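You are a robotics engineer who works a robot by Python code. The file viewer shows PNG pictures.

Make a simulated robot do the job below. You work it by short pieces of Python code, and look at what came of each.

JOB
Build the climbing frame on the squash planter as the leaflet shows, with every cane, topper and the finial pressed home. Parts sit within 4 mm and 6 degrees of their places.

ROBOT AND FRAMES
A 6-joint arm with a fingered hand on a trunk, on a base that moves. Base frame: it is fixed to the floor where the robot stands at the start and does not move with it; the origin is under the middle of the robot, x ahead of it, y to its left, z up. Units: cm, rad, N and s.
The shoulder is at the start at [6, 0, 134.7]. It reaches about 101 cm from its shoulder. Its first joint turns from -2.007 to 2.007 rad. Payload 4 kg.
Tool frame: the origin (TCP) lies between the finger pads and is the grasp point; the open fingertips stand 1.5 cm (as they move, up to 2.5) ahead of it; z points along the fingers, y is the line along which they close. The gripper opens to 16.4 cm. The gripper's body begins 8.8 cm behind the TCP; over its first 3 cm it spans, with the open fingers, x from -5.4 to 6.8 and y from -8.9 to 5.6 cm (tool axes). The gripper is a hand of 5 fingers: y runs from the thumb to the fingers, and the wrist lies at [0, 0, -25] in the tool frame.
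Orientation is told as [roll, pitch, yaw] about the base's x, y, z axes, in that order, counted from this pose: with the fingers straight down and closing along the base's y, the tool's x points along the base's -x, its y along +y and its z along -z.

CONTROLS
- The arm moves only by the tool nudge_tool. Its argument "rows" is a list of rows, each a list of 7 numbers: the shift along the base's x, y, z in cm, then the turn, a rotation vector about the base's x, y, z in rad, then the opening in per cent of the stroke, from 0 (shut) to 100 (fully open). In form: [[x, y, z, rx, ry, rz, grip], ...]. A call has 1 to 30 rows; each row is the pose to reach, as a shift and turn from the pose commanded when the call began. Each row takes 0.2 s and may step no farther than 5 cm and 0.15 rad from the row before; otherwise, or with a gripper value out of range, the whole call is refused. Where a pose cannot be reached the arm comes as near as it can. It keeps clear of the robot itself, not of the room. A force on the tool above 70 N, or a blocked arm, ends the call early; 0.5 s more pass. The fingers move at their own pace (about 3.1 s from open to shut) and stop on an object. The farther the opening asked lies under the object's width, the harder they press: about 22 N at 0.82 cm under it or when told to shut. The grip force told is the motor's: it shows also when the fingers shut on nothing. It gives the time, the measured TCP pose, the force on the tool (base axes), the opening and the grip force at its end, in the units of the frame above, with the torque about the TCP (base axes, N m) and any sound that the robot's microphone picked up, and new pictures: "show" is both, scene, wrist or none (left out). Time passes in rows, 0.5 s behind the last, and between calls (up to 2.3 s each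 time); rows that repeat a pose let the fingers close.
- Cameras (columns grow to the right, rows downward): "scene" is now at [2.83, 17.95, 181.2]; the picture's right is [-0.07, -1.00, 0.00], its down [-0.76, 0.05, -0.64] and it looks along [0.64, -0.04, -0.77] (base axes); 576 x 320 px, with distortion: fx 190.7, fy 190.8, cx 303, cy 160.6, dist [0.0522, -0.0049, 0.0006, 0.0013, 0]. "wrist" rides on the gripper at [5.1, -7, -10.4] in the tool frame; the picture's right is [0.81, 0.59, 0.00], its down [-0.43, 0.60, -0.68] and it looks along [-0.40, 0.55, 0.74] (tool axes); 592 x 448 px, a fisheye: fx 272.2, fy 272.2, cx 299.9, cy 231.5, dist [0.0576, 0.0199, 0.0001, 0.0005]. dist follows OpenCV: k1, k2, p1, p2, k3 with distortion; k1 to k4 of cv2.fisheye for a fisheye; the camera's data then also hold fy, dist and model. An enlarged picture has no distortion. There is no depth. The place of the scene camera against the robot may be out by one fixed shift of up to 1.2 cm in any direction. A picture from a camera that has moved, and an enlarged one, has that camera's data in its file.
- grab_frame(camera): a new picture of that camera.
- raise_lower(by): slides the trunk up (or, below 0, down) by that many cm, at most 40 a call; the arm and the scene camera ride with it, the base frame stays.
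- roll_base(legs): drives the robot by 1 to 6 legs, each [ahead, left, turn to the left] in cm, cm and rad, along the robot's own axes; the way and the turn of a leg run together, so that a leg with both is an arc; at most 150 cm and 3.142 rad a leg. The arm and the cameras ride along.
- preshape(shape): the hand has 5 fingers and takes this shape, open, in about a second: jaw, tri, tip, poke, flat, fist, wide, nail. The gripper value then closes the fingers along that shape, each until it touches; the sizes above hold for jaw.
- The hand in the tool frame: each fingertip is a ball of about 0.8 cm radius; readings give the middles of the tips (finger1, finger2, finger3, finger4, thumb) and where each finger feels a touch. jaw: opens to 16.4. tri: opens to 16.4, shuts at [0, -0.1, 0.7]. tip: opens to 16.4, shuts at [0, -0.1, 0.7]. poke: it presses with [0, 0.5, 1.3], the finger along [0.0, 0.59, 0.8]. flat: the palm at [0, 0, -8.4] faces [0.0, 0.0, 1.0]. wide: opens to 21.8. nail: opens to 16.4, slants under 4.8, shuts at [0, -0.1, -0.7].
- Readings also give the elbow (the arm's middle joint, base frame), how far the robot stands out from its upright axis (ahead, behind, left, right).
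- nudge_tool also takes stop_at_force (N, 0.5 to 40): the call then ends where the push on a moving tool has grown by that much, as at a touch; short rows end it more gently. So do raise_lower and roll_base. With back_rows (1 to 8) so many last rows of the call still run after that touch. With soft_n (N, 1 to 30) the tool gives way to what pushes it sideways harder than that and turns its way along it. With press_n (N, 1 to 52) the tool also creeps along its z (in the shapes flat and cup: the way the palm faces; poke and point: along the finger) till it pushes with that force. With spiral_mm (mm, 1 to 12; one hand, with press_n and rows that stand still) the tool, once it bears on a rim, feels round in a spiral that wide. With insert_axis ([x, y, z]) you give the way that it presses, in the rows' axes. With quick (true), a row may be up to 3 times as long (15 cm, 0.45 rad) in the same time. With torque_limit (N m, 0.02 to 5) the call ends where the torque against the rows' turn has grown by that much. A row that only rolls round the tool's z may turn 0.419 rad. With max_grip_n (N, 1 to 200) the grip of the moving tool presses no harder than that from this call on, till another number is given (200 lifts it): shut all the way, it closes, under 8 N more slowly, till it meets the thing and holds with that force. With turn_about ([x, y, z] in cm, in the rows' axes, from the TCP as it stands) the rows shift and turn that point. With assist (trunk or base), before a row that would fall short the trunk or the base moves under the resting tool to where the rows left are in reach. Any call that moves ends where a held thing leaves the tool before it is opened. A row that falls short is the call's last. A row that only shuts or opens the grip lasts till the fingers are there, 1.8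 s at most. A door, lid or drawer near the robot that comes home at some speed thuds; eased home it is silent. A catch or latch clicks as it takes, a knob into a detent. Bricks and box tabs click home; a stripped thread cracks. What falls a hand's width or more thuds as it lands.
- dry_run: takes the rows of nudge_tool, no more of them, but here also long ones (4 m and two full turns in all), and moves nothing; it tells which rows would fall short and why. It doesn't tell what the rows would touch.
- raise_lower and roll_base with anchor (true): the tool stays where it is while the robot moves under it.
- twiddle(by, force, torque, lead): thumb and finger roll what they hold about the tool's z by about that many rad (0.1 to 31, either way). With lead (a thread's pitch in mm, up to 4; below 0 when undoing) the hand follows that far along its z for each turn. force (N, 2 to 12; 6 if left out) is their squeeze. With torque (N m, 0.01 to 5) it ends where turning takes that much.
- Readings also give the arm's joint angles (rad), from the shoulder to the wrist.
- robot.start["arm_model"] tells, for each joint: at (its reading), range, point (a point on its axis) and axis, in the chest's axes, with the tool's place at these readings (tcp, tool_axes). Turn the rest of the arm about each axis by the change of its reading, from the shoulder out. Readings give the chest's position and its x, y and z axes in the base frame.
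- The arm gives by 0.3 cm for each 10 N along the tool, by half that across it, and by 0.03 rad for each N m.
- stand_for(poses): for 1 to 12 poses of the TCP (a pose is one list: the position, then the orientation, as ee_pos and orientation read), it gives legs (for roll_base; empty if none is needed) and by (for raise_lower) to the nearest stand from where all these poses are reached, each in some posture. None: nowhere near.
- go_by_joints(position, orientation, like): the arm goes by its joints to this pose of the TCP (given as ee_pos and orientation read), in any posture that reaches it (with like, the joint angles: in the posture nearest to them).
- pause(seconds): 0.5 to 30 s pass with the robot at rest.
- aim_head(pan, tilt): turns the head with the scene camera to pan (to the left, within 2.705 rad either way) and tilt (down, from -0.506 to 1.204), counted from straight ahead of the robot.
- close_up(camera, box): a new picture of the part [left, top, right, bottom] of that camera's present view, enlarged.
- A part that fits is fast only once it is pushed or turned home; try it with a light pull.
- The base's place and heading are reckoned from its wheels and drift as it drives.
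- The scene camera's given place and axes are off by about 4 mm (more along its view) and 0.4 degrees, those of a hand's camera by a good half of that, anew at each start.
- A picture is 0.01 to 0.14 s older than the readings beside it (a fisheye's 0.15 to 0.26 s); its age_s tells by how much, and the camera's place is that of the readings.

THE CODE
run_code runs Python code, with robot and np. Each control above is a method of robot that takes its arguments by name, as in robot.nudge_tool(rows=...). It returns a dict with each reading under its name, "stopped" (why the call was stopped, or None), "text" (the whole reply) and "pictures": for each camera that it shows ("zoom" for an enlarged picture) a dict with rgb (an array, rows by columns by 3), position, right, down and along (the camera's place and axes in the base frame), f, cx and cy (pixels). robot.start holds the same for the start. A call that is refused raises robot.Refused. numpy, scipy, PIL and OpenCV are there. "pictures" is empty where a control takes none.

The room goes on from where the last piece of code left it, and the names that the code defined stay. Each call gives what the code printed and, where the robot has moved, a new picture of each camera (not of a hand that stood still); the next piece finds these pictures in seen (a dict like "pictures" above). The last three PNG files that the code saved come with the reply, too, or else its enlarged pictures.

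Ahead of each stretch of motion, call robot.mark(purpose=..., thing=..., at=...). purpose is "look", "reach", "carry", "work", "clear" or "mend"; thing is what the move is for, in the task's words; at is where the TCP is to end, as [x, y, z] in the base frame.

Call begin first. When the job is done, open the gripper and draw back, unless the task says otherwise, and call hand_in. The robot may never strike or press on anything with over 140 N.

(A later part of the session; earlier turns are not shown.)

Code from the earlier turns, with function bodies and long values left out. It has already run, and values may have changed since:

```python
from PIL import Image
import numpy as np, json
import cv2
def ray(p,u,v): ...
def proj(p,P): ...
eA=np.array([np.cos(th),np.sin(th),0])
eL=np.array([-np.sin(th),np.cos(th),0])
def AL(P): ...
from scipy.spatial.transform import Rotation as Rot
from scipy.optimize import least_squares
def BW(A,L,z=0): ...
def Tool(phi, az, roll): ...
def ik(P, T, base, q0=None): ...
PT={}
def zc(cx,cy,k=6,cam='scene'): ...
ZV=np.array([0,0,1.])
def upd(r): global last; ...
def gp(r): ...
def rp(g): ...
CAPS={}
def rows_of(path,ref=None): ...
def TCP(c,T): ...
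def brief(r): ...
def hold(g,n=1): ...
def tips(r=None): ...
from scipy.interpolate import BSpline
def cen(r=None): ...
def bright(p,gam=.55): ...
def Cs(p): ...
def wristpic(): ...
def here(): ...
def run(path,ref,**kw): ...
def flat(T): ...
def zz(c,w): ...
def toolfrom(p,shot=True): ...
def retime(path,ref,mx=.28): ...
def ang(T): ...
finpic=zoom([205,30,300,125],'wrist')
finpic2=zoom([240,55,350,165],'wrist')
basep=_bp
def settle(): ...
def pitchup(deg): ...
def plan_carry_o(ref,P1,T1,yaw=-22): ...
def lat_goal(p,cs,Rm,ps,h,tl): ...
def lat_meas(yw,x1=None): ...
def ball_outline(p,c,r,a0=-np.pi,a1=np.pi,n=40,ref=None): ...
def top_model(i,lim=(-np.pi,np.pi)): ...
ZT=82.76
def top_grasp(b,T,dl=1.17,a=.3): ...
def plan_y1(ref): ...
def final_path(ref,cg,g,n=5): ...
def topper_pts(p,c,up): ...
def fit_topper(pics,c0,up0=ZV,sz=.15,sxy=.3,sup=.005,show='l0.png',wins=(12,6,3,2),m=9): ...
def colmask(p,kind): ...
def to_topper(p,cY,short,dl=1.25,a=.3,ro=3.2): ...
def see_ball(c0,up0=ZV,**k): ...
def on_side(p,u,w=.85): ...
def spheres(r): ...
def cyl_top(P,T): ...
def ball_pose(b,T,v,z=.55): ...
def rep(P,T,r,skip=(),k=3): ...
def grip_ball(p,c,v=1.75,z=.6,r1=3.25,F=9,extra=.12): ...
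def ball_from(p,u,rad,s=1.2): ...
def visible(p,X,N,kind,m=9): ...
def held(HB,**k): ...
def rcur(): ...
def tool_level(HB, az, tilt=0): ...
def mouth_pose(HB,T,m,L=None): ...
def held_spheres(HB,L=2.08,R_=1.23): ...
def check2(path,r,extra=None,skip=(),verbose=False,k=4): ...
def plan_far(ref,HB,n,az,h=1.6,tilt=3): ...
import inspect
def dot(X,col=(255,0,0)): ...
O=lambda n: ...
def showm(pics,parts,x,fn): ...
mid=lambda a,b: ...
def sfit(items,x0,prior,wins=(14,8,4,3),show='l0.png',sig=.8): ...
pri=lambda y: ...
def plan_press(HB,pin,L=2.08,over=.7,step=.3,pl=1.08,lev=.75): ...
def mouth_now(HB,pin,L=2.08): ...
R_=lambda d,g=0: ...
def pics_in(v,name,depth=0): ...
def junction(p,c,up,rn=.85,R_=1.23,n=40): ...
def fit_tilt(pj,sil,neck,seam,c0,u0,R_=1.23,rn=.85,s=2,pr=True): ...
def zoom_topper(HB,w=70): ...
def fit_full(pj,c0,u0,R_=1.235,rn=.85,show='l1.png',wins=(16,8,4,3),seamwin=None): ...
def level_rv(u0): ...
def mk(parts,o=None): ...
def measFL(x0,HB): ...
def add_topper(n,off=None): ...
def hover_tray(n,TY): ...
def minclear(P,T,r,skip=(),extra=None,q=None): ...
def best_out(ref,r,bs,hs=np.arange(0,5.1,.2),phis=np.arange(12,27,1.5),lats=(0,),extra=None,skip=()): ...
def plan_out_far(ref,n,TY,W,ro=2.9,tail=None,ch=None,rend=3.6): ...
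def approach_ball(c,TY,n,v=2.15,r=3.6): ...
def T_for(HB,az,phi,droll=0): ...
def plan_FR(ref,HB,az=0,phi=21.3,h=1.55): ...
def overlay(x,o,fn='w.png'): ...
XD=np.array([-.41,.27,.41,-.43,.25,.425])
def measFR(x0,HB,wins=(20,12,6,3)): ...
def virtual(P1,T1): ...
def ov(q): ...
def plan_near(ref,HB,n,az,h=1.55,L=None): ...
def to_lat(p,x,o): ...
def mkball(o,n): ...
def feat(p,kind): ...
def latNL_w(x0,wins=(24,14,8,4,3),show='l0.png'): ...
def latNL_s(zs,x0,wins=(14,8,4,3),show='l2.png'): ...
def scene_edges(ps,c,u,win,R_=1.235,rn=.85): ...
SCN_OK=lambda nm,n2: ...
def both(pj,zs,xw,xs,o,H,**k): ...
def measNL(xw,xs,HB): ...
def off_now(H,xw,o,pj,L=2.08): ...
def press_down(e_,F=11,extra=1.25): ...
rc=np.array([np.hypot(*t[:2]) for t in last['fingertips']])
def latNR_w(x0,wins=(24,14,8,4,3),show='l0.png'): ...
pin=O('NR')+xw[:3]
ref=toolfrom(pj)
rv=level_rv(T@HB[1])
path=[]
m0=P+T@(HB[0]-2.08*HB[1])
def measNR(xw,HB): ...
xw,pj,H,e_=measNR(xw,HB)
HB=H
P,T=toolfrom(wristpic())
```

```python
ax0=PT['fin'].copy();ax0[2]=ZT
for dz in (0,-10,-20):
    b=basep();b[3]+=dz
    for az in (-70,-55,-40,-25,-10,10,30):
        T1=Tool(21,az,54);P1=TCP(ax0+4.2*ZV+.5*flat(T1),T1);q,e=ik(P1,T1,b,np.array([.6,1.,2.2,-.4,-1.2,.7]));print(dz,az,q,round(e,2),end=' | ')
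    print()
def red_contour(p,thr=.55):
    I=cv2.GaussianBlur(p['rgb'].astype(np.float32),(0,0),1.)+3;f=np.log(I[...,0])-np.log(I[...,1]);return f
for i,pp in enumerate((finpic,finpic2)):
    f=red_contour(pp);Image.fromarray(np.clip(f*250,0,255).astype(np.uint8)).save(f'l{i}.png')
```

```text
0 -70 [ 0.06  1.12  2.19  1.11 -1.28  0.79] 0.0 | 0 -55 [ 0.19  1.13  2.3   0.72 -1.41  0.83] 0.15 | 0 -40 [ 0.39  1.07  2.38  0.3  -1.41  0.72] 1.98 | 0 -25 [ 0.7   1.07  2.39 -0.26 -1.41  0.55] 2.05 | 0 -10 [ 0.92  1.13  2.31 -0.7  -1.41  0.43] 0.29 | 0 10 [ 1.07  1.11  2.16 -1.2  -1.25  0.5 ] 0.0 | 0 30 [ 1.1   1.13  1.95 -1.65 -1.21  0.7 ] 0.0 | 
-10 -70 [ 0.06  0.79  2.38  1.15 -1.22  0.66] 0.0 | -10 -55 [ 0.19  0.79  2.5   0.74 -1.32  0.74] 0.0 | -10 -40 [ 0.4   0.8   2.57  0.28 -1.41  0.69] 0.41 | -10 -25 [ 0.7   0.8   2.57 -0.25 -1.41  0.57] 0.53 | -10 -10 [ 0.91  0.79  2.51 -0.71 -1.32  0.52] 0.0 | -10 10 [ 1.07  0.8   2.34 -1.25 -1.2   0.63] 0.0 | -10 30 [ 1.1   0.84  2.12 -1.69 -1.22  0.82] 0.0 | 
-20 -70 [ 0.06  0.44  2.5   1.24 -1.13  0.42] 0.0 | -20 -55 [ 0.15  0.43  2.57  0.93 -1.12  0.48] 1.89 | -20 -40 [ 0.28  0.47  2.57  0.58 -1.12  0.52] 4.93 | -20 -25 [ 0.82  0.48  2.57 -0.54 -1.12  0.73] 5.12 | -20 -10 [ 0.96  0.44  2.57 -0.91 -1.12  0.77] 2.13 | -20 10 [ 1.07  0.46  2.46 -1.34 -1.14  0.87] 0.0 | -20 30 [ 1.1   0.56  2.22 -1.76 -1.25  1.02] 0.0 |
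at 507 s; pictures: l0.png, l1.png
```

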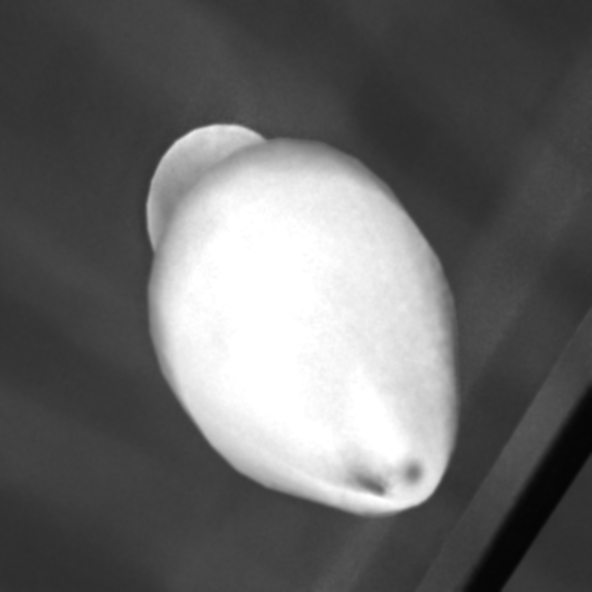

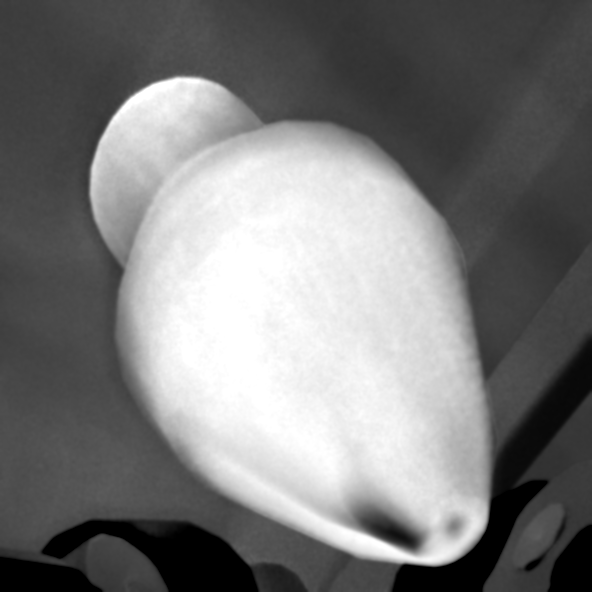

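```python
zt=Cs(zc(412,208,7));Image.fromarray(bright(zt,.8)['rgb']).resize((1152,640),Image.BICUBIC).save('s.png')
ZK=np.array([0,1.25,1.3,1.7,2.1,2.5,2.9,3.4,4.0,4.5,4.9])
def prof(v):
    # v: neck radius, radii at ZK[2:], tip height
    r=np.r_[v[0],v[0],v[1:-1]];z=ZK.copy();H=v[-1]
    return np.r_[z,H-.06,H],np.r_[r,r[-1]*.5,0]
def lathe_res(o,D,b,u,z,r):
    # signed gap between rays and the turned body (base b, axis u)
    t0=(b+2.5*u-o)@D.T;t=t0[:,None]+np.linspace(-3.5,3.5,141)[None];X=o+t[...,None]*D[:,None]-b;zz_=X@u;rho=np.linalg.norm(X-zz_[...,None]*u,axis=-1)
    Pz=np.r_[0,z];Pr=np.r_[0,r];d=np.full(rho.shape,9.)
    for i in range(len(Pz)-1):
        a=np.array([Pz[i],Pr[i]]);v=np.array([Pz[i+1],Pr[i+1]])-a;s=np.clip(((zz_-a[0])*v[0]+(rho-a[1])*v[1])/(v@v+1e-12),0,1);d=np.minimum(d,np.hypot(zz_-a[0]-s*v[0],rho-a[1]-s*v[1]))
    ins=(zz_>0)&(zz_<z[-1])&(rho<np.interp(zz_,z,r));return np.where(ins,-d,d).min(1)
def red_edge(p,thr=.55,step=8,excl=None):
    f=red_contour(p);m=(f>thr).astype(np.uint8);m=cv2.morphologyEx(m,cv2.MORPH_OPEN,np.ones((3,3),np.uint8));cs=cv2.findContours(m,cv2.RETR_EXTERNAL,cv2.CHAIN_APPROX_NONE)[0];c_=max(cs,key=cv2.contourArea)[::step,0].astype(float)
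    return c_
E=[red_edge(pp,.5) for pp in (finpic,finpic2)];E[1]=E[1][~((E[1][:,0]>385)&(E[1][:,1]>500))]
DS=[np.array([ray(pp,*a)[1] for a in e]) for pp,e in zip((finpic,finpic2),E)]
v0=np.array([.85,.9,1.2,1.38,1.45,1.4,1.25,.95,.65,.4,5.2])
def f(y):
    z,r=prof(y[6:]);o=[lathe_res(pp['position'],D,ax0+y[3*i:3*i+3],ZV,z,r) for i,(pp,D) in enumerate(zip((finpic,finpic2),DS))]
    return np.r_[np.concatenate(o)/.015,y[:6]/np.array([.3,.3,.08]*2),(y[:3]-y[3:6])/.08,(y[6]-.85)/.01,np.diff(np.diff(r[2:-2])/np.diff(z[2:-2]))/.25,(y[7:]-v0[1:])/.4]
o=least_squares(f,np.r_[np.zeros(6),v0]);FV=o.x[6:];print(AL(o.x[:3]),AL(o.x[3:6]),np.std(o.fun[:len(E[0])+len(E[1])])*.015);print(np.c_[prof(FV)].round(2).T)
```

```text
[-0.25 -0.05  0.07] [-0.15 -0.09 -0.19] 0.017952264136728447
[[0.   1.25 1.3  1.7  2.1  2.5  2.9  3.4  4.   4.5  4.9  5.02 5.08]
 [0.81 0.81 0.96 1.13 1.3  1.33 1.29 1.11 0.88 0.66 0.42 0.21 0.  ]]
at 507 s; pictures: s.png
```

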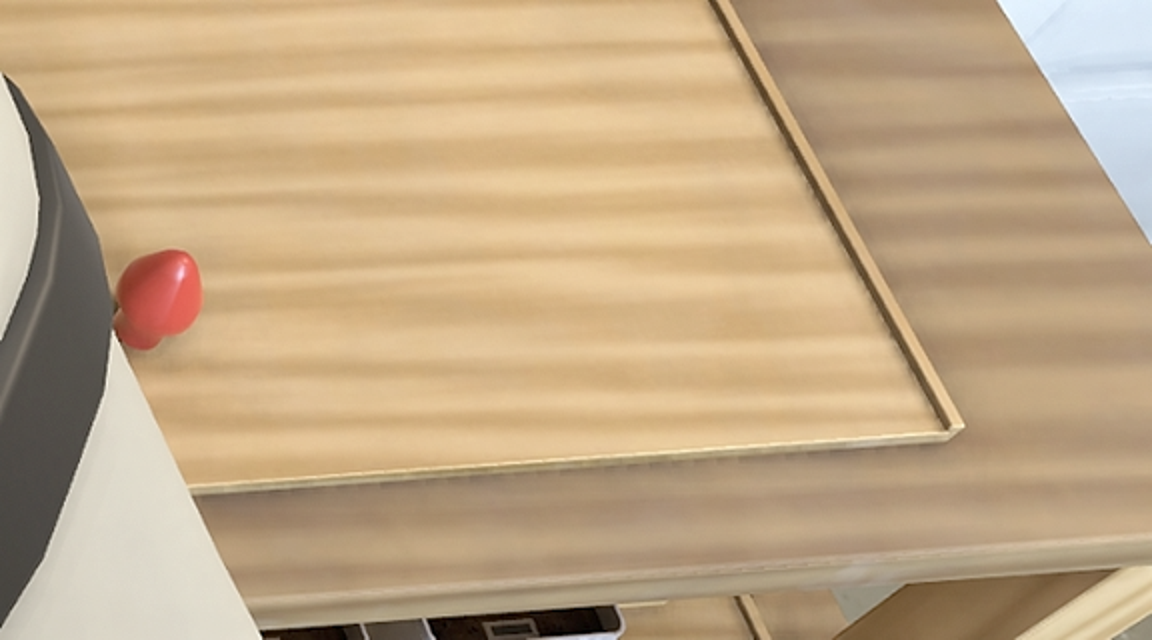

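```python
fb=ax0+BW(-.15,-.05,0);CAPS['fin']=(fb+1.0*ZV,fb+3.9*ZV,1.4)
TF=Tool(21,14,54);cgF=fb+4.25*ZV+.55*flat(TF);chF=cgF-6.5*flat(TF)+1.8*ZV
def spline_path(ctrl,Ts,g0,g1,ref,gr=(.4,.9),end=(3.7,2.5,1.2),v=4.8):
    ctrl=np.array(ctrl,float);kn=np.r_[[0]*2,np.linspace(0,1,len(ctrl)-1),[1]*2];u=np.linspace(0,1,2000);X=BSpline(kn,ctrl,2)(u);Y=BSpline(kn,np.array(Ts,float),2)(u)
    Tm=[Tool(*y) for y in Y];Pm=np.array([TCP(x,t) for x,t in zip(X,Tm)]);dr=np.r_[0,np.linalg.norm(np.diff(Y,axis=0),axis=1)]*np.pi/180
    s=np.cumsum(np.maximum(np.r_[0,np.linalg.norm(np.diff(Pm,axis=0),axis=1)],dr*v/.13));m=int(np.ceil((s[-1]-sum(end))/v));st=np.r_[[(s[-1]-sum(end))/m]*m,end];out=[]
    for a in np.cumsum(st):
        i=min(1999,int(np.searchsorted(s,a)));out.append((Pm[i],Tm[i],float(g0+(g1-g0)*np.clip((a/s[-1]-gr[0])/(gr[1]-gr[0]),0,1))))
    out[-1]=(Pm[-1],Tm[-1],float(g1));return out
ref=here();P,T=ref;c0=P+.7*T[:,2];f=flat(T);lf=np.cross(ZV,f);ph,az=ang(T);ro_=np.degrees(np.arctan2(T[2,1],T[2,0]));a0=(ph,az,ro_)
pre=[(TCP(c0-b*f+l*lf+h*ZV,T),T,gp(3.2)) for b,l,h in((.7,0,.2),(2,-.2,.35),(3.4,-1.3,.2))]
c1=c0-3.4*f-1.3*lf+.2*ZV
path=pre+spline_path([c1,BW(71.5,25,133),BW(75,5,112),BW(68,-18,99),chF+BW(0,2,5),chF],[a0,a0,(33,-15,54),(38,0,54),(26,12,54),(21,14,54)],gp(3.2),gp(3.8),ref)
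path=retime(path,ref);check2(path,None,verbose=True)
```

```text
0 [ 76.38  32.52 135.46] [-0.97  0.44  1.4   2.03 -1.28 -0.76] [(-0.1, 'Lb0'), (0.6, 'tnNR'), (0.8, 'tNR')]
1 [ 75.11  32.85 135.61] [-0.99  0.43  1.41  2.04 -1.29 -0.75] [(1.0, 'Lb0'), (1.5, 'tNR'), (1.7, 'tnNR')]
2 [ 73.38  32.4  135.46] [-1.01  0.39  1.47  2.03 -1.3  -0.72] [(1.4, 'tNR'), (2.5, 'tnNR'), (2.6, 'Lb0')]
3 [ 72.63  28.25 133.56] [-0.98  0.29  1.66  2.01 -1.23 -0.66] [(0.6, 'tNR'), (1.2, 'tnNR'), (2.0, 'LsNR')]
4 [ 72.41  24.38 131.01] [-0.94  0.22  1.82  1.97 -1.15 -0.6 ] [(2.6, 'tNR'), (3.0, 'tnNR'), (3.3, 'LsNR')]
5 [ 72.52  20.8  128.1 ] [-0.89  0.17  1.96  1.91 -1.06 -0.54] [(5.1, 'LsNR'), (5.1, 'tNR'), (5.1, 'tnNR')]
6 [ 72.87  17.43 124.97] [-0.82  0.14  2.07  1.83 -0.96 -0.47] [(8.0, 'LsNR'), (8.1, 'bNR'), (8.4, 'tnNR')]
7 [ 73.38  14.23 121.7 ] [-0.76  0.13  2.17  1.73 -0.87 -0.39] [(10.3, 'R2NR'), (10.6, 'bNR'), (11.2, 'R2bar0')]
8 [ 73.74  10.93 118.45] [-0.68  0.14  2.26  1.59 -0.78 -0.28] [(12.1, 'R2NR'), (12.7, 'R2bar0'), (12.7, 'R2bar3')]
9 [ 73.83   7.51 115.37] [-0.59  0.15  2.35  1.4  -0.71 -0.15] [(15.0, 'R2NR'), (15.5, 'nNR'), (15.6, 'R2bar0')]
10 [ 73.62   3.92 112.45] [-0.49  0.16  2.43  1.16 -0.65  0.02] [(18.7, 'R2NR'), (18.9, 'nNR'), (19.5, 'R2bar0')]
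11 [ 73.37   2.08 111.1 ] [-0.43  0.17  2.46  1.02 -0.63  0.11] [(20.8, 'nNR'), (20.9, 'R2NR'), (21.0, 'R1NR')]
12 [ 73.12   0.25 109.75] [-0.37  0.19  2.5   0.87 -0.62  0.21] [(22.6, 'wall'), (22.7, 'R1NR'), (22.8, 'nNR')]
13 [ 72.72  -1.66 108.5 ] [-0.3   0.2   2.53  0.72 -0.62  0.3 ] [(22.7, 'bench'), (23.0, 'wall'), (24.6, 'R1NR')]
14 [ 72.32  -3.56 107.24] [-0.23  0.22  2.55  0.56 -0.63  0.39] [(21.4, 'bench'), (23.4, 'wall'), (26.5, 'R1NR')]
15 [ 71.22  -7.39 105.  ] [-0.08  0.27  2.57  0.29 -0.63  0.51] [(19.2, 'bench'), (24.4, 'wall'), (24.5, 'fin')]
16 [ 70.53  -9.32 103.93] [ 0.01  0.3   2.57  0.13 -0.63  0.58] [(18.1, 'bench'), (22.2, 'fin'), (25.0, 'wall')]
17 [ 69.84 -11.24 102.86] [ 0.11  0.33  2.57 -0.05 -0.65  0.65] [(17.0, 'bench'), (19.9, 'fin'), (25.7, 'wall')]
18 [ 69.   -13.13 101.85] [ 0.21  0.37  2.57 -0.22 -0.69  0.7 ] [(16.0, 'bench'), (17.6, 'fin'), (26.5, 'wall')]
19 [ 68.15 -15.02 100.83] [ 0.32  0.41  2.57 -0.38 -0.75  0.73] [(14.9, 'bench'), (15.4, 'fin'), (27.0, 'shelf')]
20 [ 66.08 -18.68  98.96] [ 0.52  0.51  2.57 -0.62 -0.88  0.7 ] [(11.3, 'fin'), (13.0, 'bench'), (27.2, 'shelf')]
21 [ 63.54 -22.13  97.31] [ 0.72  0.59  2.57 -0.8  -0.99  0.63] [(7.7, 'fin'), (11.2, 'bench'), (27.7, 'shelf')]
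22 [ 60.55 -25.25  95.93] [ 0.92  0.68  2.53 -1.01 -1.06  0.57] [(5.4, 'fin'), (9.6, 'bench'), (29.7, 'shelf')]
23 [ 57.67 -28.32  94.07] [ 1.11  0.8   2.43 -1.24 -1.11  0.54] [(4.2, 'fin'), (7.5, 'bench'), (32.5, 'shelf')]
24 [ 55.93 -30.61  91.87] [ 1.22  0.92  2.32 -1.4  -1.16  0.53] [(4.4, 'fin'), (5.2, 'bench'), (34.8, 'shelf')]
25 [ 55.31 -31.91  89.88] [ 1.27  1.01  2.23 -1.47 -1.19  0.53] [(3.0, 'bench'), (4.9, 'fin'), (36.1, 'shelf')]
26 [ 55.23 -32.4   88.81] [ 1.28  1.06  2.18 -1.49 -1.21  0.53] [(1.8, 'bench'), (5.1, 'fin'), (36.6, 'shelf')]
rows 27 max dq 0.27 ik 1.91 [('Lb0', (-0.08, 0)), ('tNR', (0.6, 3)), ('tnNR', (0.63, 0)), ('LsNR', (0.94, 0))]
at 507 s; pictures: none, as the robot has not moved
```

```python
pre=[(TCP(c0-b*f+l*lf+h*ZV,T),T,gp(3.2)) for b,l,h in((.8,0,.3),(2.2,-.2,.4),(4.0,-1.1,.1))]
c1=c0-4.0*f-1.1*lf+.1*ZV
path=pre+spline_path([c1,BW(69.5,26,132),BW(79,6,107),BW(73,-18,95.5),chF+BW(0,0,5),chF],[a0,a0,(27,-10,54),(26,8,54),(23,14,54),(21,14,54)],gp(3.2),gp(3.8),ref)
path=retime(path,ref);check2(path,None,verbose=True)
```

```text
0 [ 76.29  32.56 135.56] [-0.97  0.44  1.4   2.03 -1.28 -0.76] [(0.1, 'Lb0'), (0.7, 'tnNR'), (0.8, 'tNR')]
1 [ 74.92  32.93 135.66] [-0.99  0.43  1.41  2.04 -1.3  -0.75] [(1.2, 'Lb0'), (1.6, 'tNR'), (1.9, 'tnNR')]
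2 [ 72.91  32.82 135.36] [-1.02  0.39  1.47  2.04 -1.31 -0.72] [(1.9, 'tNR'), (2.9, 'tnNR'), (3.1, 'Lb0')]
3 [ 71.68  29.03 132.97] [-1.    0.3   1.66  2.   -1.25 -0.63] [(1.4, 'tNR'), (1.7, 'tnNR'), (2.2, 'LsNR')]
4 [ 71.52  25.47 129.96] [-0.97  0.23  1.83  1.95 -1.16 -0.56] [(3.2, 'LsNR'), (3.2, 'tNR'), (3.2, 'tnNR')]
5 [ 72.01  22.21 126.71] [-0.92  0.2   1.97  1.87 -1.07 -0.47] [(4.8, 'LsNR'), (5.0, 'tnNR'), (5.2, 'bNR')]
6 [ 72.93  19.15 123.3 ] [-0.86  0.19  2.08  1.75 -0.97 -0.38] [(6.8, 'bNR'), (7.2, 'R2NR'), (7.3, 'LsNR')]
7 [ 74.12  16.27 119.84] [-0.78  0.21  2.16  1.61 -0.89 -0.26] [(8.3, 'R2NR'), (8.8, 'bNR'), (9.1, 'R2bar0')]
8 [ 75.34  13.4  116.4 ] [-0.7   0.25  2.23  1.42 -0.83 -0.12] [(10.1, 'R2NR'), (10.6, 'nNR'), (10.7, 'R2bar0')]
9 [ 76.3   10.27 113.06] [-0.61  0.3   2.3   1.19 -0.79  0.06] [(12.6, 'nNR'), (12.7, 'R2NR'), (13.5, 'R1NR')]
10 [ 76.92   6.93 109.91] [-0.51  0.35  2.35  0.94 -0.79  0.24] [(15.3, 'R1NR'), (15.5, 'nNR'), (16.3, 'R1bar0')]
11 [ 77.16   3.35 106.98] [-0.4   0.41  2.4   0.67 -0.82  0.4 ] [(18.6, 'R1NR'), (19.0, 'wall'), (19.1, 'nNR')]
12 [ 76.98  -0.47 104.33] [-0.26  0.47  2.44  0.41 -0.89  0.53] [(18.0, 'bench'), (19.1, 'wall'), (22.8, 'R1NR')]
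13 [ 76.37  -4.4  102.05] [-0.11  0.54  2.46  0.16 -0.97  0.6 ] [(15.7, 'bench'), (19.7, 'wall'), (22.9, 'shelf')]
14 [ 75.3   -8.47 100.1 ] [ 0.06  0.6   2.48 -0.08 -1.04  0.63] [(13.7, 'bench'), (20.6, 'fin'), (20.7, 'wall')]
15 [ 73.79 -12.5   98.35] [ 0.25  0.67  2.47 -0.31 -1.11  0.63] [(11.9, 'bench'), (15.7, 'fin'), (20.8, 'shelf')]
16 [ 71.77 -16.4   96.87] [ 0.43  0.72  2.45 -0.53 -1.15  0.61] [(10.4, 'bench'), (11.0, 'fin'), (21.1, 'shelf')]
17 [ 69.21 -20.09  95.7 ] [ 0.61  0.77  2.43 -0.74 -1.17  0.58] [(6.7, 'fin'), (9.1, 'bench'), (22.5, 'shelf')]
18 [ 66.11 -23.46  94.92] [ 0.79  0.81  2.41 -0.94 -1.18  0.56] [(3.7, 'fin'), (8.3, 'bench'), (25.1, 'shelf')]
19 [ 62.56 -26.46  94.47] [ 0.96  0.83  2.38 -1.13 -1.18  0.56] [(2.7, 'fin'), (7.8, 'bench'), (28.6, 'shelf')]
20 [ 59.03 -29.32  93.57] [ 1.12  0.87  2.34 -1.31 -1.18  0.56] [(2.7, 'fin'), (6.8, 'bench'), (32.2, 'shelf')]
21 [ 56.47 -31.39  91.97] [ 1.23  0.94  2.27 -1.44 -1.19  0.56] [(4.2, 'fin'), (5.1, 'bench'), (34.9, 'shelf')]
22 [ 55.36 -32.29  89.97] [ 1.28  1.02  2.21 -1.49 -1.2   0.54] [(3.0, 'bench'), (5.0, 'fin'), (36.3, 'shelf')]
23 [ 55.23 -32.4   88.81] [ 1.28  1.06  2.18 -1.49 -1.21  0.53] [(1.8, 'bench'), (5.1, 'fin'), (36.6, 'shelf')]
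rows 24 max dq 0.27 ik 0.0 [('Lb0', (0.05, 0)), ('tnNR', (0.69, 0)), ('tNR', (0.75, 0)), ('LsNR', (1.04, 0))]
at 507 s; pictures: none, as the robot has not moved
```

```python
dr=robot.dry_run(rows=rows_of(path,ref));print(dr['text'])
if 'short' not in dr['text'] or 'no row' in dr['text'].lower() or 'none' in dr['text'].lower():
    robot.mark(purpose='clear',thing='yellow topper',at=path[2][0].tolist())
    r=upd(robot.nudge_tool(rows=hold(gp(3.0),2)));brief(r);tips()
    robot.mark(purpose='reach',thing='red finial',at=TCP(cgF,TF).tolist())
    r=run(path,ref);settle()
    pw=wristpic();pf=zz(proj(Cs(pw),fb+2.5*ZV),130);Image.fromarray(pf['rgb']).resize((1184,1184),Image.BICUBIC).save('w0.png')
    z=zc(215,118,3.6);Image.fromarray(bright(z,.8)['rgb']).resize((1152,640),Image.BICUBIC).save('s.png')
```

```text
every row is in reach
fingertips at the last pose, as now bent (base frame): [[62.8, -4.8, 89.5], [63.8, -5.5, 90.2], [64.3, -6.7, 89.4], [64.1, -7.0, 87.1], [62.4, -5.0, 87.1]]
t 508.5 stopped None tipsC [ 77.09  32.13 135.21] F(A,L,z) [-0.52 -0.86  3.2 ] w 4.34 gf 0.2 q [-0.96  0.44  1.4   2.03 -1.26 -0.76]
    mean force: [-0.27, -0.07, 2.74]
    touch: [-, -, -, -, [-0.5, -3.23, 0.86]]
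    joints allow a turn about the tool's z of: [3.665, -2.094]
r [1.86 1.91 1.91 2.62 2.5 ] rel(A,L,z) [array([0.59, 1.56, 0.99]), array([ 0.37, -0.21,  1.95]), array([-0.97, -1.57,  0.8 ]), array([-1.71, -0.95, -1.74]), array([-0.47,  1.92, -1.56])]
t 513.8 stopped None tipsC [ 55.05 -32.48  88.56] F(A,L,z) [-0.55  0.48  0.5 ] w 5.92 gf 0.0 q [ 1.29  1.06  2.19 -1.48 -1.21  0.5 ]
    joints allow a turn about the tool's z of: [2.443, -3.491]
at 514 s; pictures: scene, wrist, w0.png, s.png
```

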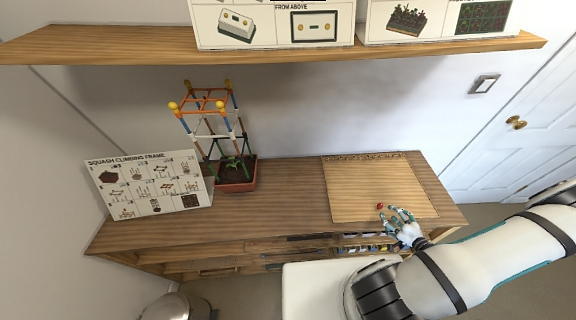

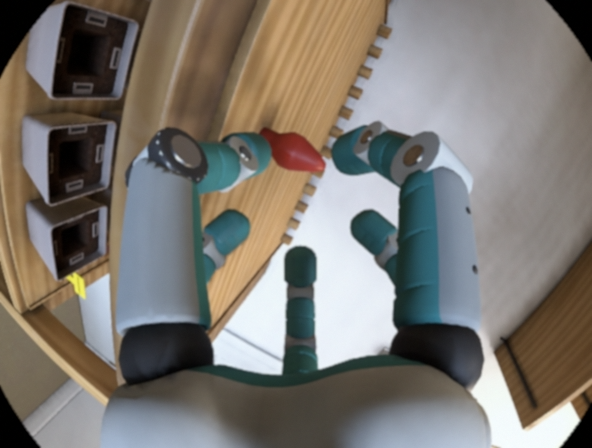

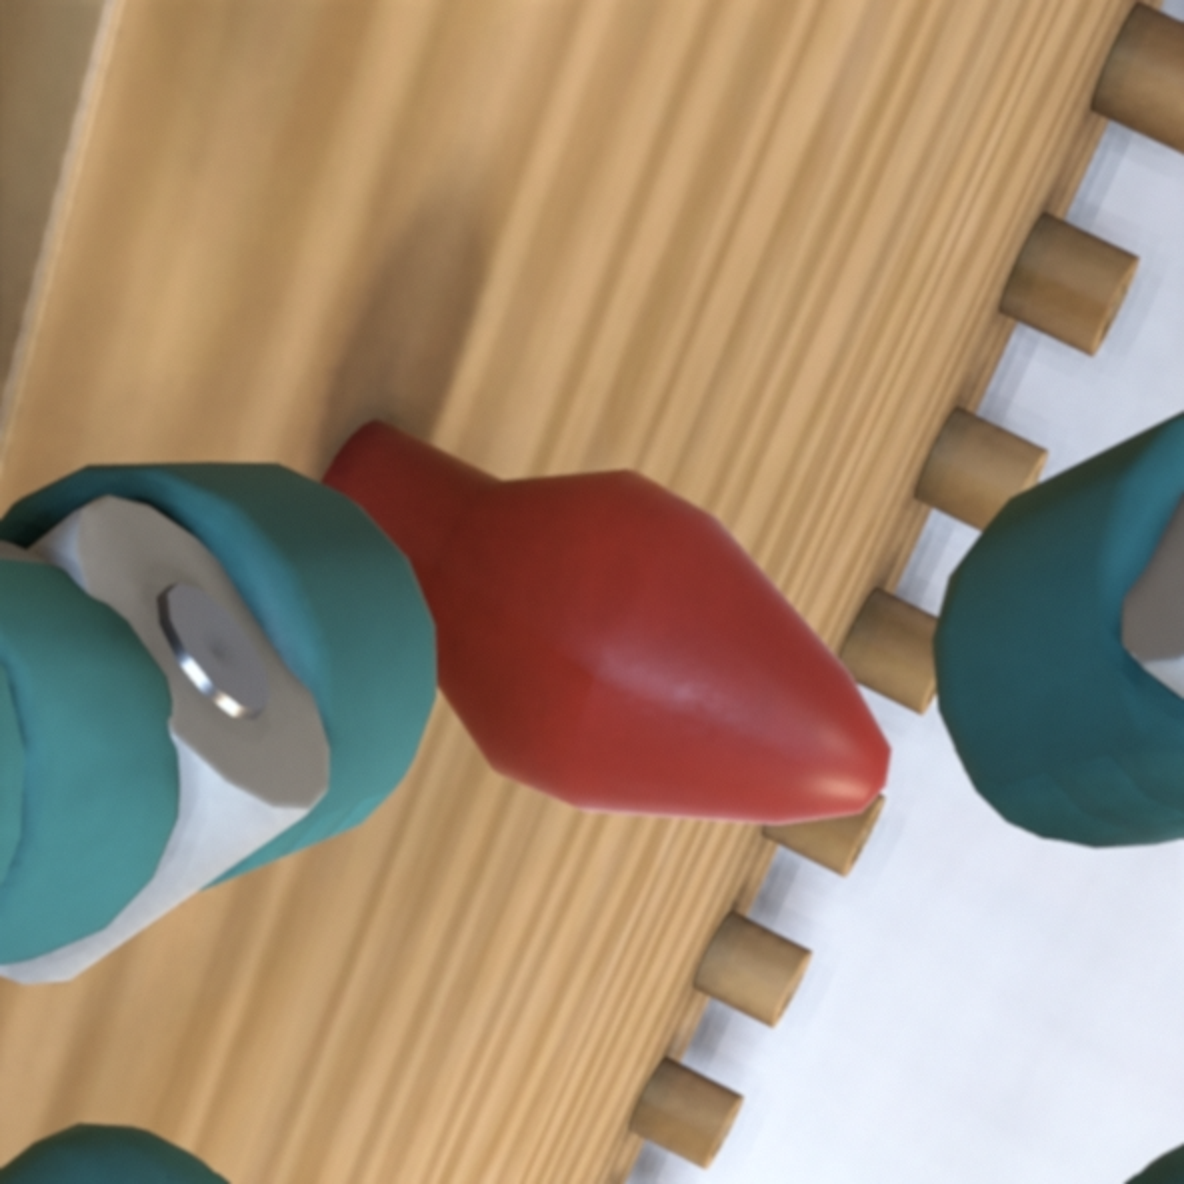

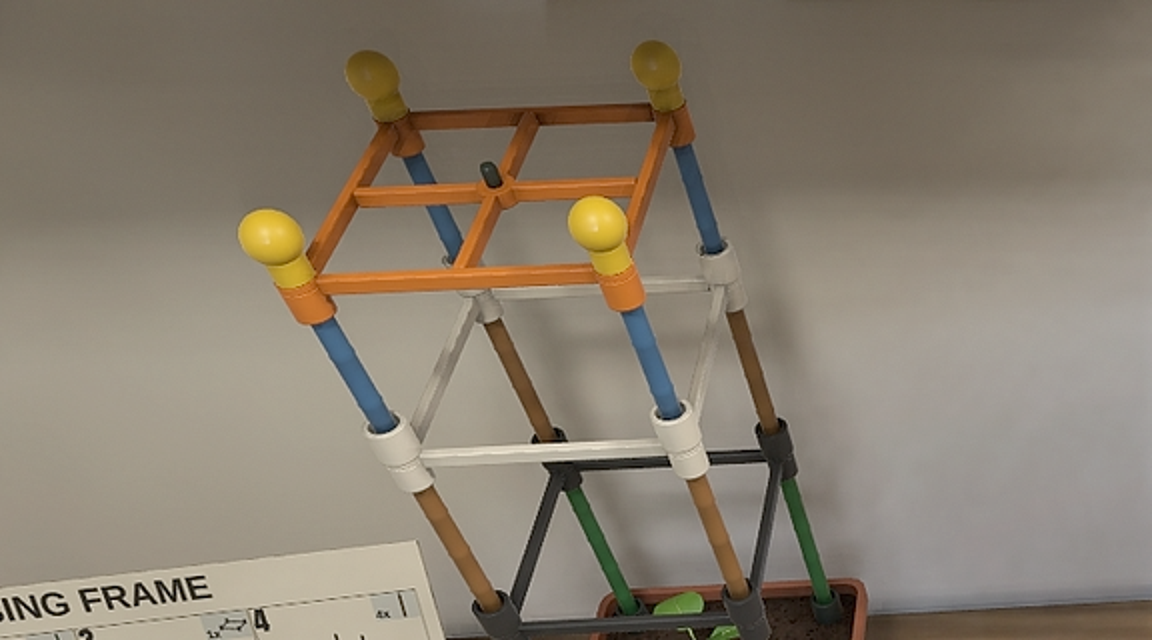

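```python
import inspect
print(AL(fb), AL(cgF), cen(), AL(cen()), here(), eA, eL)
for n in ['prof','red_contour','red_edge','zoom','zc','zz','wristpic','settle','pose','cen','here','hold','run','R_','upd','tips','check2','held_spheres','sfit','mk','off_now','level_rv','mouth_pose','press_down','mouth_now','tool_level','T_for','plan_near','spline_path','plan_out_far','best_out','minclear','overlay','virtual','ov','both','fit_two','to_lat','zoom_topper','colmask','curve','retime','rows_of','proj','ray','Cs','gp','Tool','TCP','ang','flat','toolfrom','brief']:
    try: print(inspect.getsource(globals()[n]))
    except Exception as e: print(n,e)
```

```text
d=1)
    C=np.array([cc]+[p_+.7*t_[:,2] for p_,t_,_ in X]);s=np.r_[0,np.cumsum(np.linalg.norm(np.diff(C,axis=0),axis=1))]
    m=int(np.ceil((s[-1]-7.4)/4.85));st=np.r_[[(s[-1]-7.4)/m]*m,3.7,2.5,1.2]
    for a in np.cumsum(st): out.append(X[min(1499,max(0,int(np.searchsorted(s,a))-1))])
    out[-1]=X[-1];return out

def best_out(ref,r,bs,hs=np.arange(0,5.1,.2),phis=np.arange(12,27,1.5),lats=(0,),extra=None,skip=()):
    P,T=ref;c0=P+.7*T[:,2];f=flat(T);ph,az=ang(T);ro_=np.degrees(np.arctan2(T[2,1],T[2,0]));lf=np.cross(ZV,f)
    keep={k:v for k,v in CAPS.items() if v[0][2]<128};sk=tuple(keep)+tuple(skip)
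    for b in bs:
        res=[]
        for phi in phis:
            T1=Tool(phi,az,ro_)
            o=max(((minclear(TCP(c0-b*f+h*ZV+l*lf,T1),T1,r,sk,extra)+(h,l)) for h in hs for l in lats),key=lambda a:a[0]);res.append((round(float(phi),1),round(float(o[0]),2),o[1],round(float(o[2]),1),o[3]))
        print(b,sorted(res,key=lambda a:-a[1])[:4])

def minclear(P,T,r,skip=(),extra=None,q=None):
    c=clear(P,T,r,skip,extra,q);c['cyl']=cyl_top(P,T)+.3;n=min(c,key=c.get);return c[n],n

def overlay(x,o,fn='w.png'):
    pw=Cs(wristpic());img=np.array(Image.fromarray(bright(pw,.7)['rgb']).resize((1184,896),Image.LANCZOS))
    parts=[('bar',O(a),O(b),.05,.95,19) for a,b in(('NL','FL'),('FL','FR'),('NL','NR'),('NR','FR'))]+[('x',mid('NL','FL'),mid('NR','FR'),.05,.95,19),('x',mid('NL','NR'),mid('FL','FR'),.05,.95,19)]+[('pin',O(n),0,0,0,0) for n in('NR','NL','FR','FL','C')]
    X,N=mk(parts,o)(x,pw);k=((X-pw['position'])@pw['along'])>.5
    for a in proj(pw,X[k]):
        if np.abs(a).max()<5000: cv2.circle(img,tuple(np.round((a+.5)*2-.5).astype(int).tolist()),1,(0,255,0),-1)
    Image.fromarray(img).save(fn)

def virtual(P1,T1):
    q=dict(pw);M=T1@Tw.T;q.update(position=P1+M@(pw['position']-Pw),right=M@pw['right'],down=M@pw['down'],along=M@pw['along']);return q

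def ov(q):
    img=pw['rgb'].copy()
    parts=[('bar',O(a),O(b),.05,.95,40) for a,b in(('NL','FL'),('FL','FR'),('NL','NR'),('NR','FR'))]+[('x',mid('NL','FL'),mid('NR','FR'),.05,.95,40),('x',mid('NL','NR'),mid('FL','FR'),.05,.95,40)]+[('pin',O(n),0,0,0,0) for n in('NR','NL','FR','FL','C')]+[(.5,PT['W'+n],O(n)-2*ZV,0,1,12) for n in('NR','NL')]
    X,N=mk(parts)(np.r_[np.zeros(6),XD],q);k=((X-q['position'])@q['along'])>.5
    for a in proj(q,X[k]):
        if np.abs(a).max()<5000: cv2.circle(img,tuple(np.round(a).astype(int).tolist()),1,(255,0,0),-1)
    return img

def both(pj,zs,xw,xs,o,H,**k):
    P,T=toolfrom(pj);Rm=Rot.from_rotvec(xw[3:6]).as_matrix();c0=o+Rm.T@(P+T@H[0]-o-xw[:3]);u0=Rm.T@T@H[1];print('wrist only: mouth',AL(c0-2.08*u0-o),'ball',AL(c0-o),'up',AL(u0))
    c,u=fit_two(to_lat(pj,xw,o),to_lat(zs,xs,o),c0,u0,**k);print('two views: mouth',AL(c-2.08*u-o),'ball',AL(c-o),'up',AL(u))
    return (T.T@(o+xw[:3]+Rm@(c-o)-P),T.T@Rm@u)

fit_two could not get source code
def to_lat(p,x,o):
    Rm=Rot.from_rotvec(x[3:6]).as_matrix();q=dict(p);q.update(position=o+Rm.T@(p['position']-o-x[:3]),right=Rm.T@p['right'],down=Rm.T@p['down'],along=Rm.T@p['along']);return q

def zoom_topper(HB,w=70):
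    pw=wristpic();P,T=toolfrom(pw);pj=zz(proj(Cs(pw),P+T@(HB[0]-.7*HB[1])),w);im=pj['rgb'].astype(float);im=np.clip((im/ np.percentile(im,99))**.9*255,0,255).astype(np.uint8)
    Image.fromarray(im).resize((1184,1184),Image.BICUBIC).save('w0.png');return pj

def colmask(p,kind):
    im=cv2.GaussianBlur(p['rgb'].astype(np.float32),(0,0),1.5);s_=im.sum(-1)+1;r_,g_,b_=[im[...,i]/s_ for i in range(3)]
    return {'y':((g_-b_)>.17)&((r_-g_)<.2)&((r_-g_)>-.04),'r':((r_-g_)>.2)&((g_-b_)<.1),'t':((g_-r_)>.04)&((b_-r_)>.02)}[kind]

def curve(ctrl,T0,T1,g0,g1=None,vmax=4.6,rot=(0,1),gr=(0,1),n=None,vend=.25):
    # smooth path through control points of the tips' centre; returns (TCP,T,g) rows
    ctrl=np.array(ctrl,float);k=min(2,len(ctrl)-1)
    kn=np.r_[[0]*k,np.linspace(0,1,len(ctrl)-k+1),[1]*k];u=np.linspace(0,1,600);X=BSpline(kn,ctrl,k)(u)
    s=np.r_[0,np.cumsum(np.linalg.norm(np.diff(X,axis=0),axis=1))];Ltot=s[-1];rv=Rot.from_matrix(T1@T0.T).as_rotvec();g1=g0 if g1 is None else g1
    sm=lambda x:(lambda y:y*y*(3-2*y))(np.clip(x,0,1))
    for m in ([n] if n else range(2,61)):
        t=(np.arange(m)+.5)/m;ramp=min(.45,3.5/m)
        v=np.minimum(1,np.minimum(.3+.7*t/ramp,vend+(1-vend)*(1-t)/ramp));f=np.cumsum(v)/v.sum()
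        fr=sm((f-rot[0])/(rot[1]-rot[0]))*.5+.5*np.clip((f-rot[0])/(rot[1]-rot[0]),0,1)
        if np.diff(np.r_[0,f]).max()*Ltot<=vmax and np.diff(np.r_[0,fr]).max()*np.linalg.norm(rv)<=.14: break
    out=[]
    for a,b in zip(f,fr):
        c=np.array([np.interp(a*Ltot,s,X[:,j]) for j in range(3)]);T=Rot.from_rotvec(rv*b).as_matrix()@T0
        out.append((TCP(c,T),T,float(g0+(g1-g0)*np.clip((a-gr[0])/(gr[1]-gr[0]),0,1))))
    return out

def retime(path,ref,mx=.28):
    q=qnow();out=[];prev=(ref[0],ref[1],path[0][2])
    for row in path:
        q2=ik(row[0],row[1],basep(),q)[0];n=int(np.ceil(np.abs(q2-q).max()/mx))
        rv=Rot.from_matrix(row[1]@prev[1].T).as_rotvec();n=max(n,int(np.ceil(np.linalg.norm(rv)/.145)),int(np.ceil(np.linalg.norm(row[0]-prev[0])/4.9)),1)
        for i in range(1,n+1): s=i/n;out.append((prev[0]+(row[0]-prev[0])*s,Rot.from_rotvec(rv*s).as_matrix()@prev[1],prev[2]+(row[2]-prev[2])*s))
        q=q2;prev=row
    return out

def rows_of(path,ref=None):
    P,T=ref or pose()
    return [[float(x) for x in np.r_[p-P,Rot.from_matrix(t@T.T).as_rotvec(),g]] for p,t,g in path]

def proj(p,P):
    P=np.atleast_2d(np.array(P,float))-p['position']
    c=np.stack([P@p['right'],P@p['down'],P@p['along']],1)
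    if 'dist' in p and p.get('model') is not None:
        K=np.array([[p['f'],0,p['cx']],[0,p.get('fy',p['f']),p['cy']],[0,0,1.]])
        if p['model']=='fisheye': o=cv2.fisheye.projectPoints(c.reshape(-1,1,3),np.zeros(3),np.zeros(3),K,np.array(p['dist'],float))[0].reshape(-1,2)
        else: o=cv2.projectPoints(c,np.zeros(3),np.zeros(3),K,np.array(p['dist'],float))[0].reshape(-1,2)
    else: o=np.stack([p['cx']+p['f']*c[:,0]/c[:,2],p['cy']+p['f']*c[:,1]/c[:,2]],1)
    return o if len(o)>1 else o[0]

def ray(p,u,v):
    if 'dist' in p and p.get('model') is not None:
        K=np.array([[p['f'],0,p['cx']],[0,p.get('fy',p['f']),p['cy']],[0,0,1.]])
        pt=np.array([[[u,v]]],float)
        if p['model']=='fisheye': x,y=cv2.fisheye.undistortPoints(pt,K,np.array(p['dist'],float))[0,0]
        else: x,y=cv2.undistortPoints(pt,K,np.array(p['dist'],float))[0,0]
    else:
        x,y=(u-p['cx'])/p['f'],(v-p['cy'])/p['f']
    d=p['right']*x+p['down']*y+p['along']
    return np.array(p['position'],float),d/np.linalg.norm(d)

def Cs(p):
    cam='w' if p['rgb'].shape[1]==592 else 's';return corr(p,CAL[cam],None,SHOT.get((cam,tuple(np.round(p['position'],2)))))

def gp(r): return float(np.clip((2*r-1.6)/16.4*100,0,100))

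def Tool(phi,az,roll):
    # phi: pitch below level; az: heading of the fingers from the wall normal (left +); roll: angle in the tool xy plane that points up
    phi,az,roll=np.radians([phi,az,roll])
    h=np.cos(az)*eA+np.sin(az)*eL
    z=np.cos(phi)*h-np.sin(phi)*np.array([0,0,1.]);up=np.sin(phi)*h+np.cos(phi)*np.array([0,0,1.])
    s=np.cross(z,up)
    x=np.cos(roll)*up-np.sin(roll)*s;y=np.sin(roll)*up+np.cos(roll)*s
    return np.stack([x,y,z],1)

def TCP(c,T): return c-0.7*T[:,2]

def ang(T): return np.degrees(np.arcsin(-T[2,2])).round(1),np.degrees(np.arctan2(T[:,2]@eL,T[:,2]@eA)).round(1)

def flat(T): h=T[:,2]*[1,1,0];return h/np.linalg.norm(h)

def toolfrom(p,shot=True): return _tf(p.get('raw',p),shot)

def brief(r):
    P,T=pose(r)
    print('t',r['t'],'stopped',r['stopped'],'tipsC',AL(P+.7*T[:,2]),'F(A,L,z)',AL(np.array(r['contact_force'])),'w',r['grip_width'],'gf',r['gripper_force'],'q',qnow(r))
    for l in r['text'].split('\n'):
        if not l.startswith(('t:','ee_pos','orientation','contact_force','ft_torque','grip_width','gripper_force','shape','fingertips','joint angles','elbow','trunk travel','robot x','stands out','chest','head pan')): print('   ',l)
at 514 s; pictures: none, as the robot has not moved
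```

```python
print(AL(fb), AL(cgF), cen(), AL(cen()), here(), eA, eL)
```

```text
[ 61.   -30.96  82.76] [ 61.54 -30.82  87.01] [63.78 -5.37 88.36] [ 55.26 -32.3   88.36] (array([63.19, -5.85, 88.64]), array([[-0.35,  0.6 ,  0.72],
       [ 0.76, -0.26,  0.59],
       [ 0.55,  0.75, -0.36]])) [0.9  0.43 0.  ] [-0.43  0.9   0.  ]
at 514 s; pictures: none, as the robot has not moved
```

```python
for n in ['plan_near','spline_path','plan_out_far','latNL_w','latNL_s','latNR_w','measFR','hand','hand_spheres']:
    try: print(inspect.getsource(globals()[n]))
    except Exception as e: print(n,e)
for k,v in CAPS.items():
    if v[0][2]>125 or k=='fin': print(k,AL(v[0]),AL(v[1]),v[2:])
print(XD)
```

```text
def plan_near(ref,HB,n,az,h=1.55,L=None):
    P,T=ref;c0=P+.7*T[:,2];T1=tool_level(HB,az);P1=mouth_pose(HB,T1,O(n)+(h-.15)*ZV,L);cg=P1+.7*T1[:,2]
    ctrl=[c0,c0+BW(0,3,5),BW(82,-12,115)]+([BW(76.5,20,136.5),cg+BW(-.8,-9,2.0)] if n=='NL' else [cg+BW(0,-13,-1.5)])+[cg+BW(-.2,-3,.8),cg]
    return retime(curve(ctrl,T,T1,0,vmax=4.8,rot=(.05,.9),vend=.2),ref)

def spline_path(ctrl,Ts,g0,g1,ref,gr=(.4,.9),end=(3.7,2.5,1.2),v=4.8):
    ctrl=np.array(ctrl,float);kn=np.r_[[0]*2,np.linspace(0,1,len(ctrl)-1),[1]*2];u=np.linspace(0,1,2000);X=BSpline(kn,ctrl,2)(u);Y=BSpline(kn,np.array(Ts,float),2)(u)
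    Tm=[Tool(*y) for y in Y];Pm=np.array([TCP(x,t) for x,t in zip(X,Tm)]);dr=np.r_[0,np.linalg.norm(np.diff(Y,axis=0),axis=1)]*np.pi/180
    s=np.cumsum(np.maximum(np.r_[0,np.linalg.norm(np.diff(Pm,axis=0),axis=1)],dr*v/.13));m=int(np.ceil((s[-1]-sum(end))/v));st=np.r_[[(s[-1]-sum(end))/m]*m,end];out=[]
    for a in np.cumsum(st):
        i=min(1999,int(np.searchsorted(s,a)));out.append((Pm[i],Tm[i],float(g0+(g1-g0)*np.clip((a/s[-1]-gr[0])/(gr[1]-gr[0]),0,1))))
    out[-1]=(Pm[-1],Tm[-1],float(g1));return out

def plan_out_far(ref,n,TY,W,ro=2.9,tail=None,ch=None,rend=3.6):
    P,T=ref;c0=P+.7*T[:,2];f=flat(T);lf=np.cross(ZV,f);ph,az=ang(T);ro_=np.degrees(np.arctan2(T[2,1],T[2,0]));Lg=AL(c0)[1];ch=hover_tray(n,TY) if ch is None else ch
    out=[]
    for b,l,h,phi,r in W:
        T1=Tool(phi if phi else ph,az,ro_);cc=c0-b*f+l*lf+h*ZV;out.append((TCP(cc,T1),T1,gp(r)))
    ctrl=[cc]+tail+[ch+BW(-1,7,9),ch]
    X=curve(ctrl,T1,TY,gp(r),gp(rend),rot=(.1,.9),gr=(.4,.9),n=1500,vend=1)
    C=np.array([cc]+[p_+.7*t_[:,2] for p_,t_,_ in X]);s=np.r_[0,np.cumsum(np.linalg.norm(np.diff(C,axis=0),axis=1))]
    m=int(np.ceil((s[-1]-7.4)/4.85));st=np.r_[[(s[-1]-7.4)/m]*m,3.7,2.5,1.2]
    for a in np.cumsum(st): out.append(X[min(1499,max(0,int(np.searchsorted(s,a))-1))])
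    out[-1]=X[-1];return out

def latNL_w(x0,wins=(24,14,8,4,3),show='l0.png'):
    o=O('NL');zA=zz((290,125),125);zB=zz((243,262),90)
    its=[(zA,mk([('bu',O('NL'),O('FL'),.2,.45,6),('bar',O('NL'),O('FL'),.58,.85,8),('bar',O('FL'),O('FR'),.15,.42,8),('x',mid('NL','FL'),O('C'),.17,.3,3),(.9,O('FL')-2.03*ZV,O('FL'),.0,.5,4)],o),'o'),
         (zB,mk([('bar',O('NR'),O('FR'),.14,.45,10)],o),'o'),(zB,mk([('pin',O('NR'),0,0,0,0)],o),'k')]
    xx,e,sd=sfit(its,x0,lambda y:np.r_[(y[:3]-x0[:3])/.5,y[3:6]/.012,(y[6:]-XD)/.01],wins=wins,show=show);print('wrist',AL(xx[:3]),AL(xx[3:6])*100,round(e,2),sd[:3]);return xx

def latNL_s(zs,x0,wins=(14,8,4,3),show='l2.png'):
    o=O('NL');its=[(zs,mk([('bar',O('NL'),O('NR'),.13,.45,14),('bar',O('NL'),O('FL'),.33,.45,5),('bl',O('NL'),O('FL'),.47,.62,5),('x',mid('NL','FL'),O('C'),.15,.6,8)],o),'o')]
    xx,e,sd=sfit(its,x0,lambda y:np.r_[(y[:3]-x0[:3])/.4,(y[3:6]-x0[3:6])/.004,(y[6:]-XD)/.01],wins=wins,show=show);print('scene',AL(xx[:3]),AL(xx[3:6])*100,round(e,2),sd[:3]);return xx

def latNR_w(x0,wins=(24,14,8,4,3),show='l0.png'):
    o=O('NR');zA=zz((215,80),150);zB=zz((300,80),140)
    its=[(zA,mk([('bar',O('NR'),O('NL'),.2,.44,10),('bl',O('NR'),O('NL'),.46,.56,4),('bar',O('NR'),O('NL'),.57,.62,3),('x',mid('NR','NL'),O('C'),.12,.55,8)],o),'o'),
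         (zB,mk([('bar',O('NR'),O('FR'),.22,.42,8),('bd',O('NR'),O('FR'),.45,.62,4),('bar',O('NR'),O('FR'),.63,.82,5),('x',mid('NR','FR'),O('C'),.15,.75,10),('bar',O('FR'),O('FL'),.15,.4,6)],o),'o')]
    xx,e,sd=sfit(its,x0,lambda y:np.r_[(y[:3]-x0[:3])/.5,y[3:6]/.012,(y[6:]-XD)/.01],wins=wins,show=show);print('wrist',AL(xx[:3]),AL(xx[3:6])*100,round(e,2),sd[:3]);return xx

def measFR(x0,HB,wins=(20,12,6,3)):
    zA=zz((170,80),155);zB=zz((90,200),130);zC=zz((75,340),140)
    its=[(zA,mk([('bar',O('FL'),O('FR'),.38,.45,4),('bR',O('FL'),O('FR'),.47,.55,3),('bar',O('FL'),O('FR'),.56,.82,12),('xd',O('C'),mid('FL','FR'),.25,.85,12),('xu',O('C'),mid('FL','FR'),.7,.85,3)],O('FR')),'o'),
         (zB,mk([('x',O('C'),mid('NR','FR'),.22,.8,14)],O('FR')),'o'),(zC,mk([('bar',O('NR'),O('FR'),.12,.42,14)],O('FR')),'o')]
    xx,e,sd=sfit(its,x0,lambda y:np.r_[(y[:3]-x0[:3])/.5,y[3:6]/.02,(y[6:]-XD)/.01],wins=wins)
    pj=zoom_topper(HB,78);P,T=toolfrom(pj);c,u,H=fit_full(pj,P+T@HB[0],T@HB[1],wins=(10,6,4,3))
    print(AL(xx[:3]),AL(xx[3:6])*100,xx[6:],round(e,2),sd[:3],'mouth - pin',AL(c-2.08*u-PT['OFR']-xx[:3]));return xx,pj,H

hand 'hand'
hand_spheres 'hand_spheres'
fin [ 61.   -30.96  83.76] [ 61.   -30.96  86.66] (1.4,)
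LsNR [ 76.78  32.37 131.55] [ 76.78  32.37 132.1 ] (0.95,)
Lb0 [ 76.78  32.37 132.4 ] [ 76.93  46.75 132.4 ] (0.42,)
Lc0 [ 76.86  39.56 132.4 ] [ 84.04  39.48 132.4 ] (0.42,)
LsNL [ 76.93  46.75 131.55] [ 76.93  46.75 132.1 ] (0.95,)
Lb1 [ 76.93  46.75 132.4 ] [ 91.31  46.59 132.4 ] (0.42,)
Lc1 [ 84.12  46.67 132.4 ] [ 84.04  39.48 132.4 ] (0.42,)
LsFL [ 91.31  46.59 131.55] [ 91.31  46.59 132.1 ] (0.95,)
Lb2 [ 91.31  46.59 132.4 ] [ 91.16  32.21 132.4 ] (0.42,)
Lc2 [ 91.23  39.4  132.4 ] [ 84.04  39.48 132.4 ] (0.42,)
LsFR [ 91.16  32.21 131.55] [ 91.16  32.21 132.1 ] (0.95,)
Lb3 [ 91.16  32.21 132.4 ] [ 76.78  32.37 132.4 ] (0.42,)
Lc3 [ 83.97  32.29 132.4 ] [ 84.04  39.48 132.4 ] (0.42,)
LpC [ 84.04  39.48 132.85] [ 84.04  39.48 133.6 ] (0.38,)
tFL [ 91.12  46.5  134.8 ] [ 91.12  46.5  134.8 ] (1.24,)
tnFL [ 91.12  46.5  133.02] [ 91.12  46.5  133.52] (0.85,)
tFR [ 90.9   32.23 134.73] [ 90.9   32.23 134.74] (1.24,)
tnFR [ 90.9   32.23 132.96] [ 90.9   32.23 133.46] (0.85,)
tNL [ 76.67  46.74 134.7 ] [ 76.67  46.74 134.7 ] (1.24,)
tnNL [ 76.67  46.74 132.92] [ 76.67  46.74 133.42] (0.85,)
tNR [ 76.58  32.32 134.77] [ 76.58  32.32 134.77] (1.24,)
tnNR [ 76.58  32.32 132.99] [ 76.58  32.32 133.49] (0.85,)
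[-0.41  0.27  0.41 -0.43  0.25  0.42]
at 514 s; pictures: none, as the robot has not moved
```

```python
pw=wristpic();Image.fromarray(bright(pw,.7)['rgb']).resize((1184,896),Image.LANCZOS).save('w.png')
pf=zz(proj(Cs(pw),fb+2.5*ZV),130)
Image.fromarray(bright(pf,.7)['rgb']).resize((1184,1184),Image.BICUBIC).save('w0.png')
ps0=robot.grab_frame(camera='scene')['pictures']['scene']
uv=proj(Cs(ps0),fb+2.5*ZV);print(uv)
ps=Cs(zc(uv[0],uv[1],12))
Image.fromarray(bright(ps,.7)['rgb']).resize((1152,640),Image.BICUBIC).save('s0.png')
print(AL(ps['position']),AL(pf['position']))
```

```text
[379.85 205.82]
[ 19.98   9.43 170.83] [ 41.89 -26.97  89.92]
at 514 s; pictures: w.png, w0.png, s0.png
```

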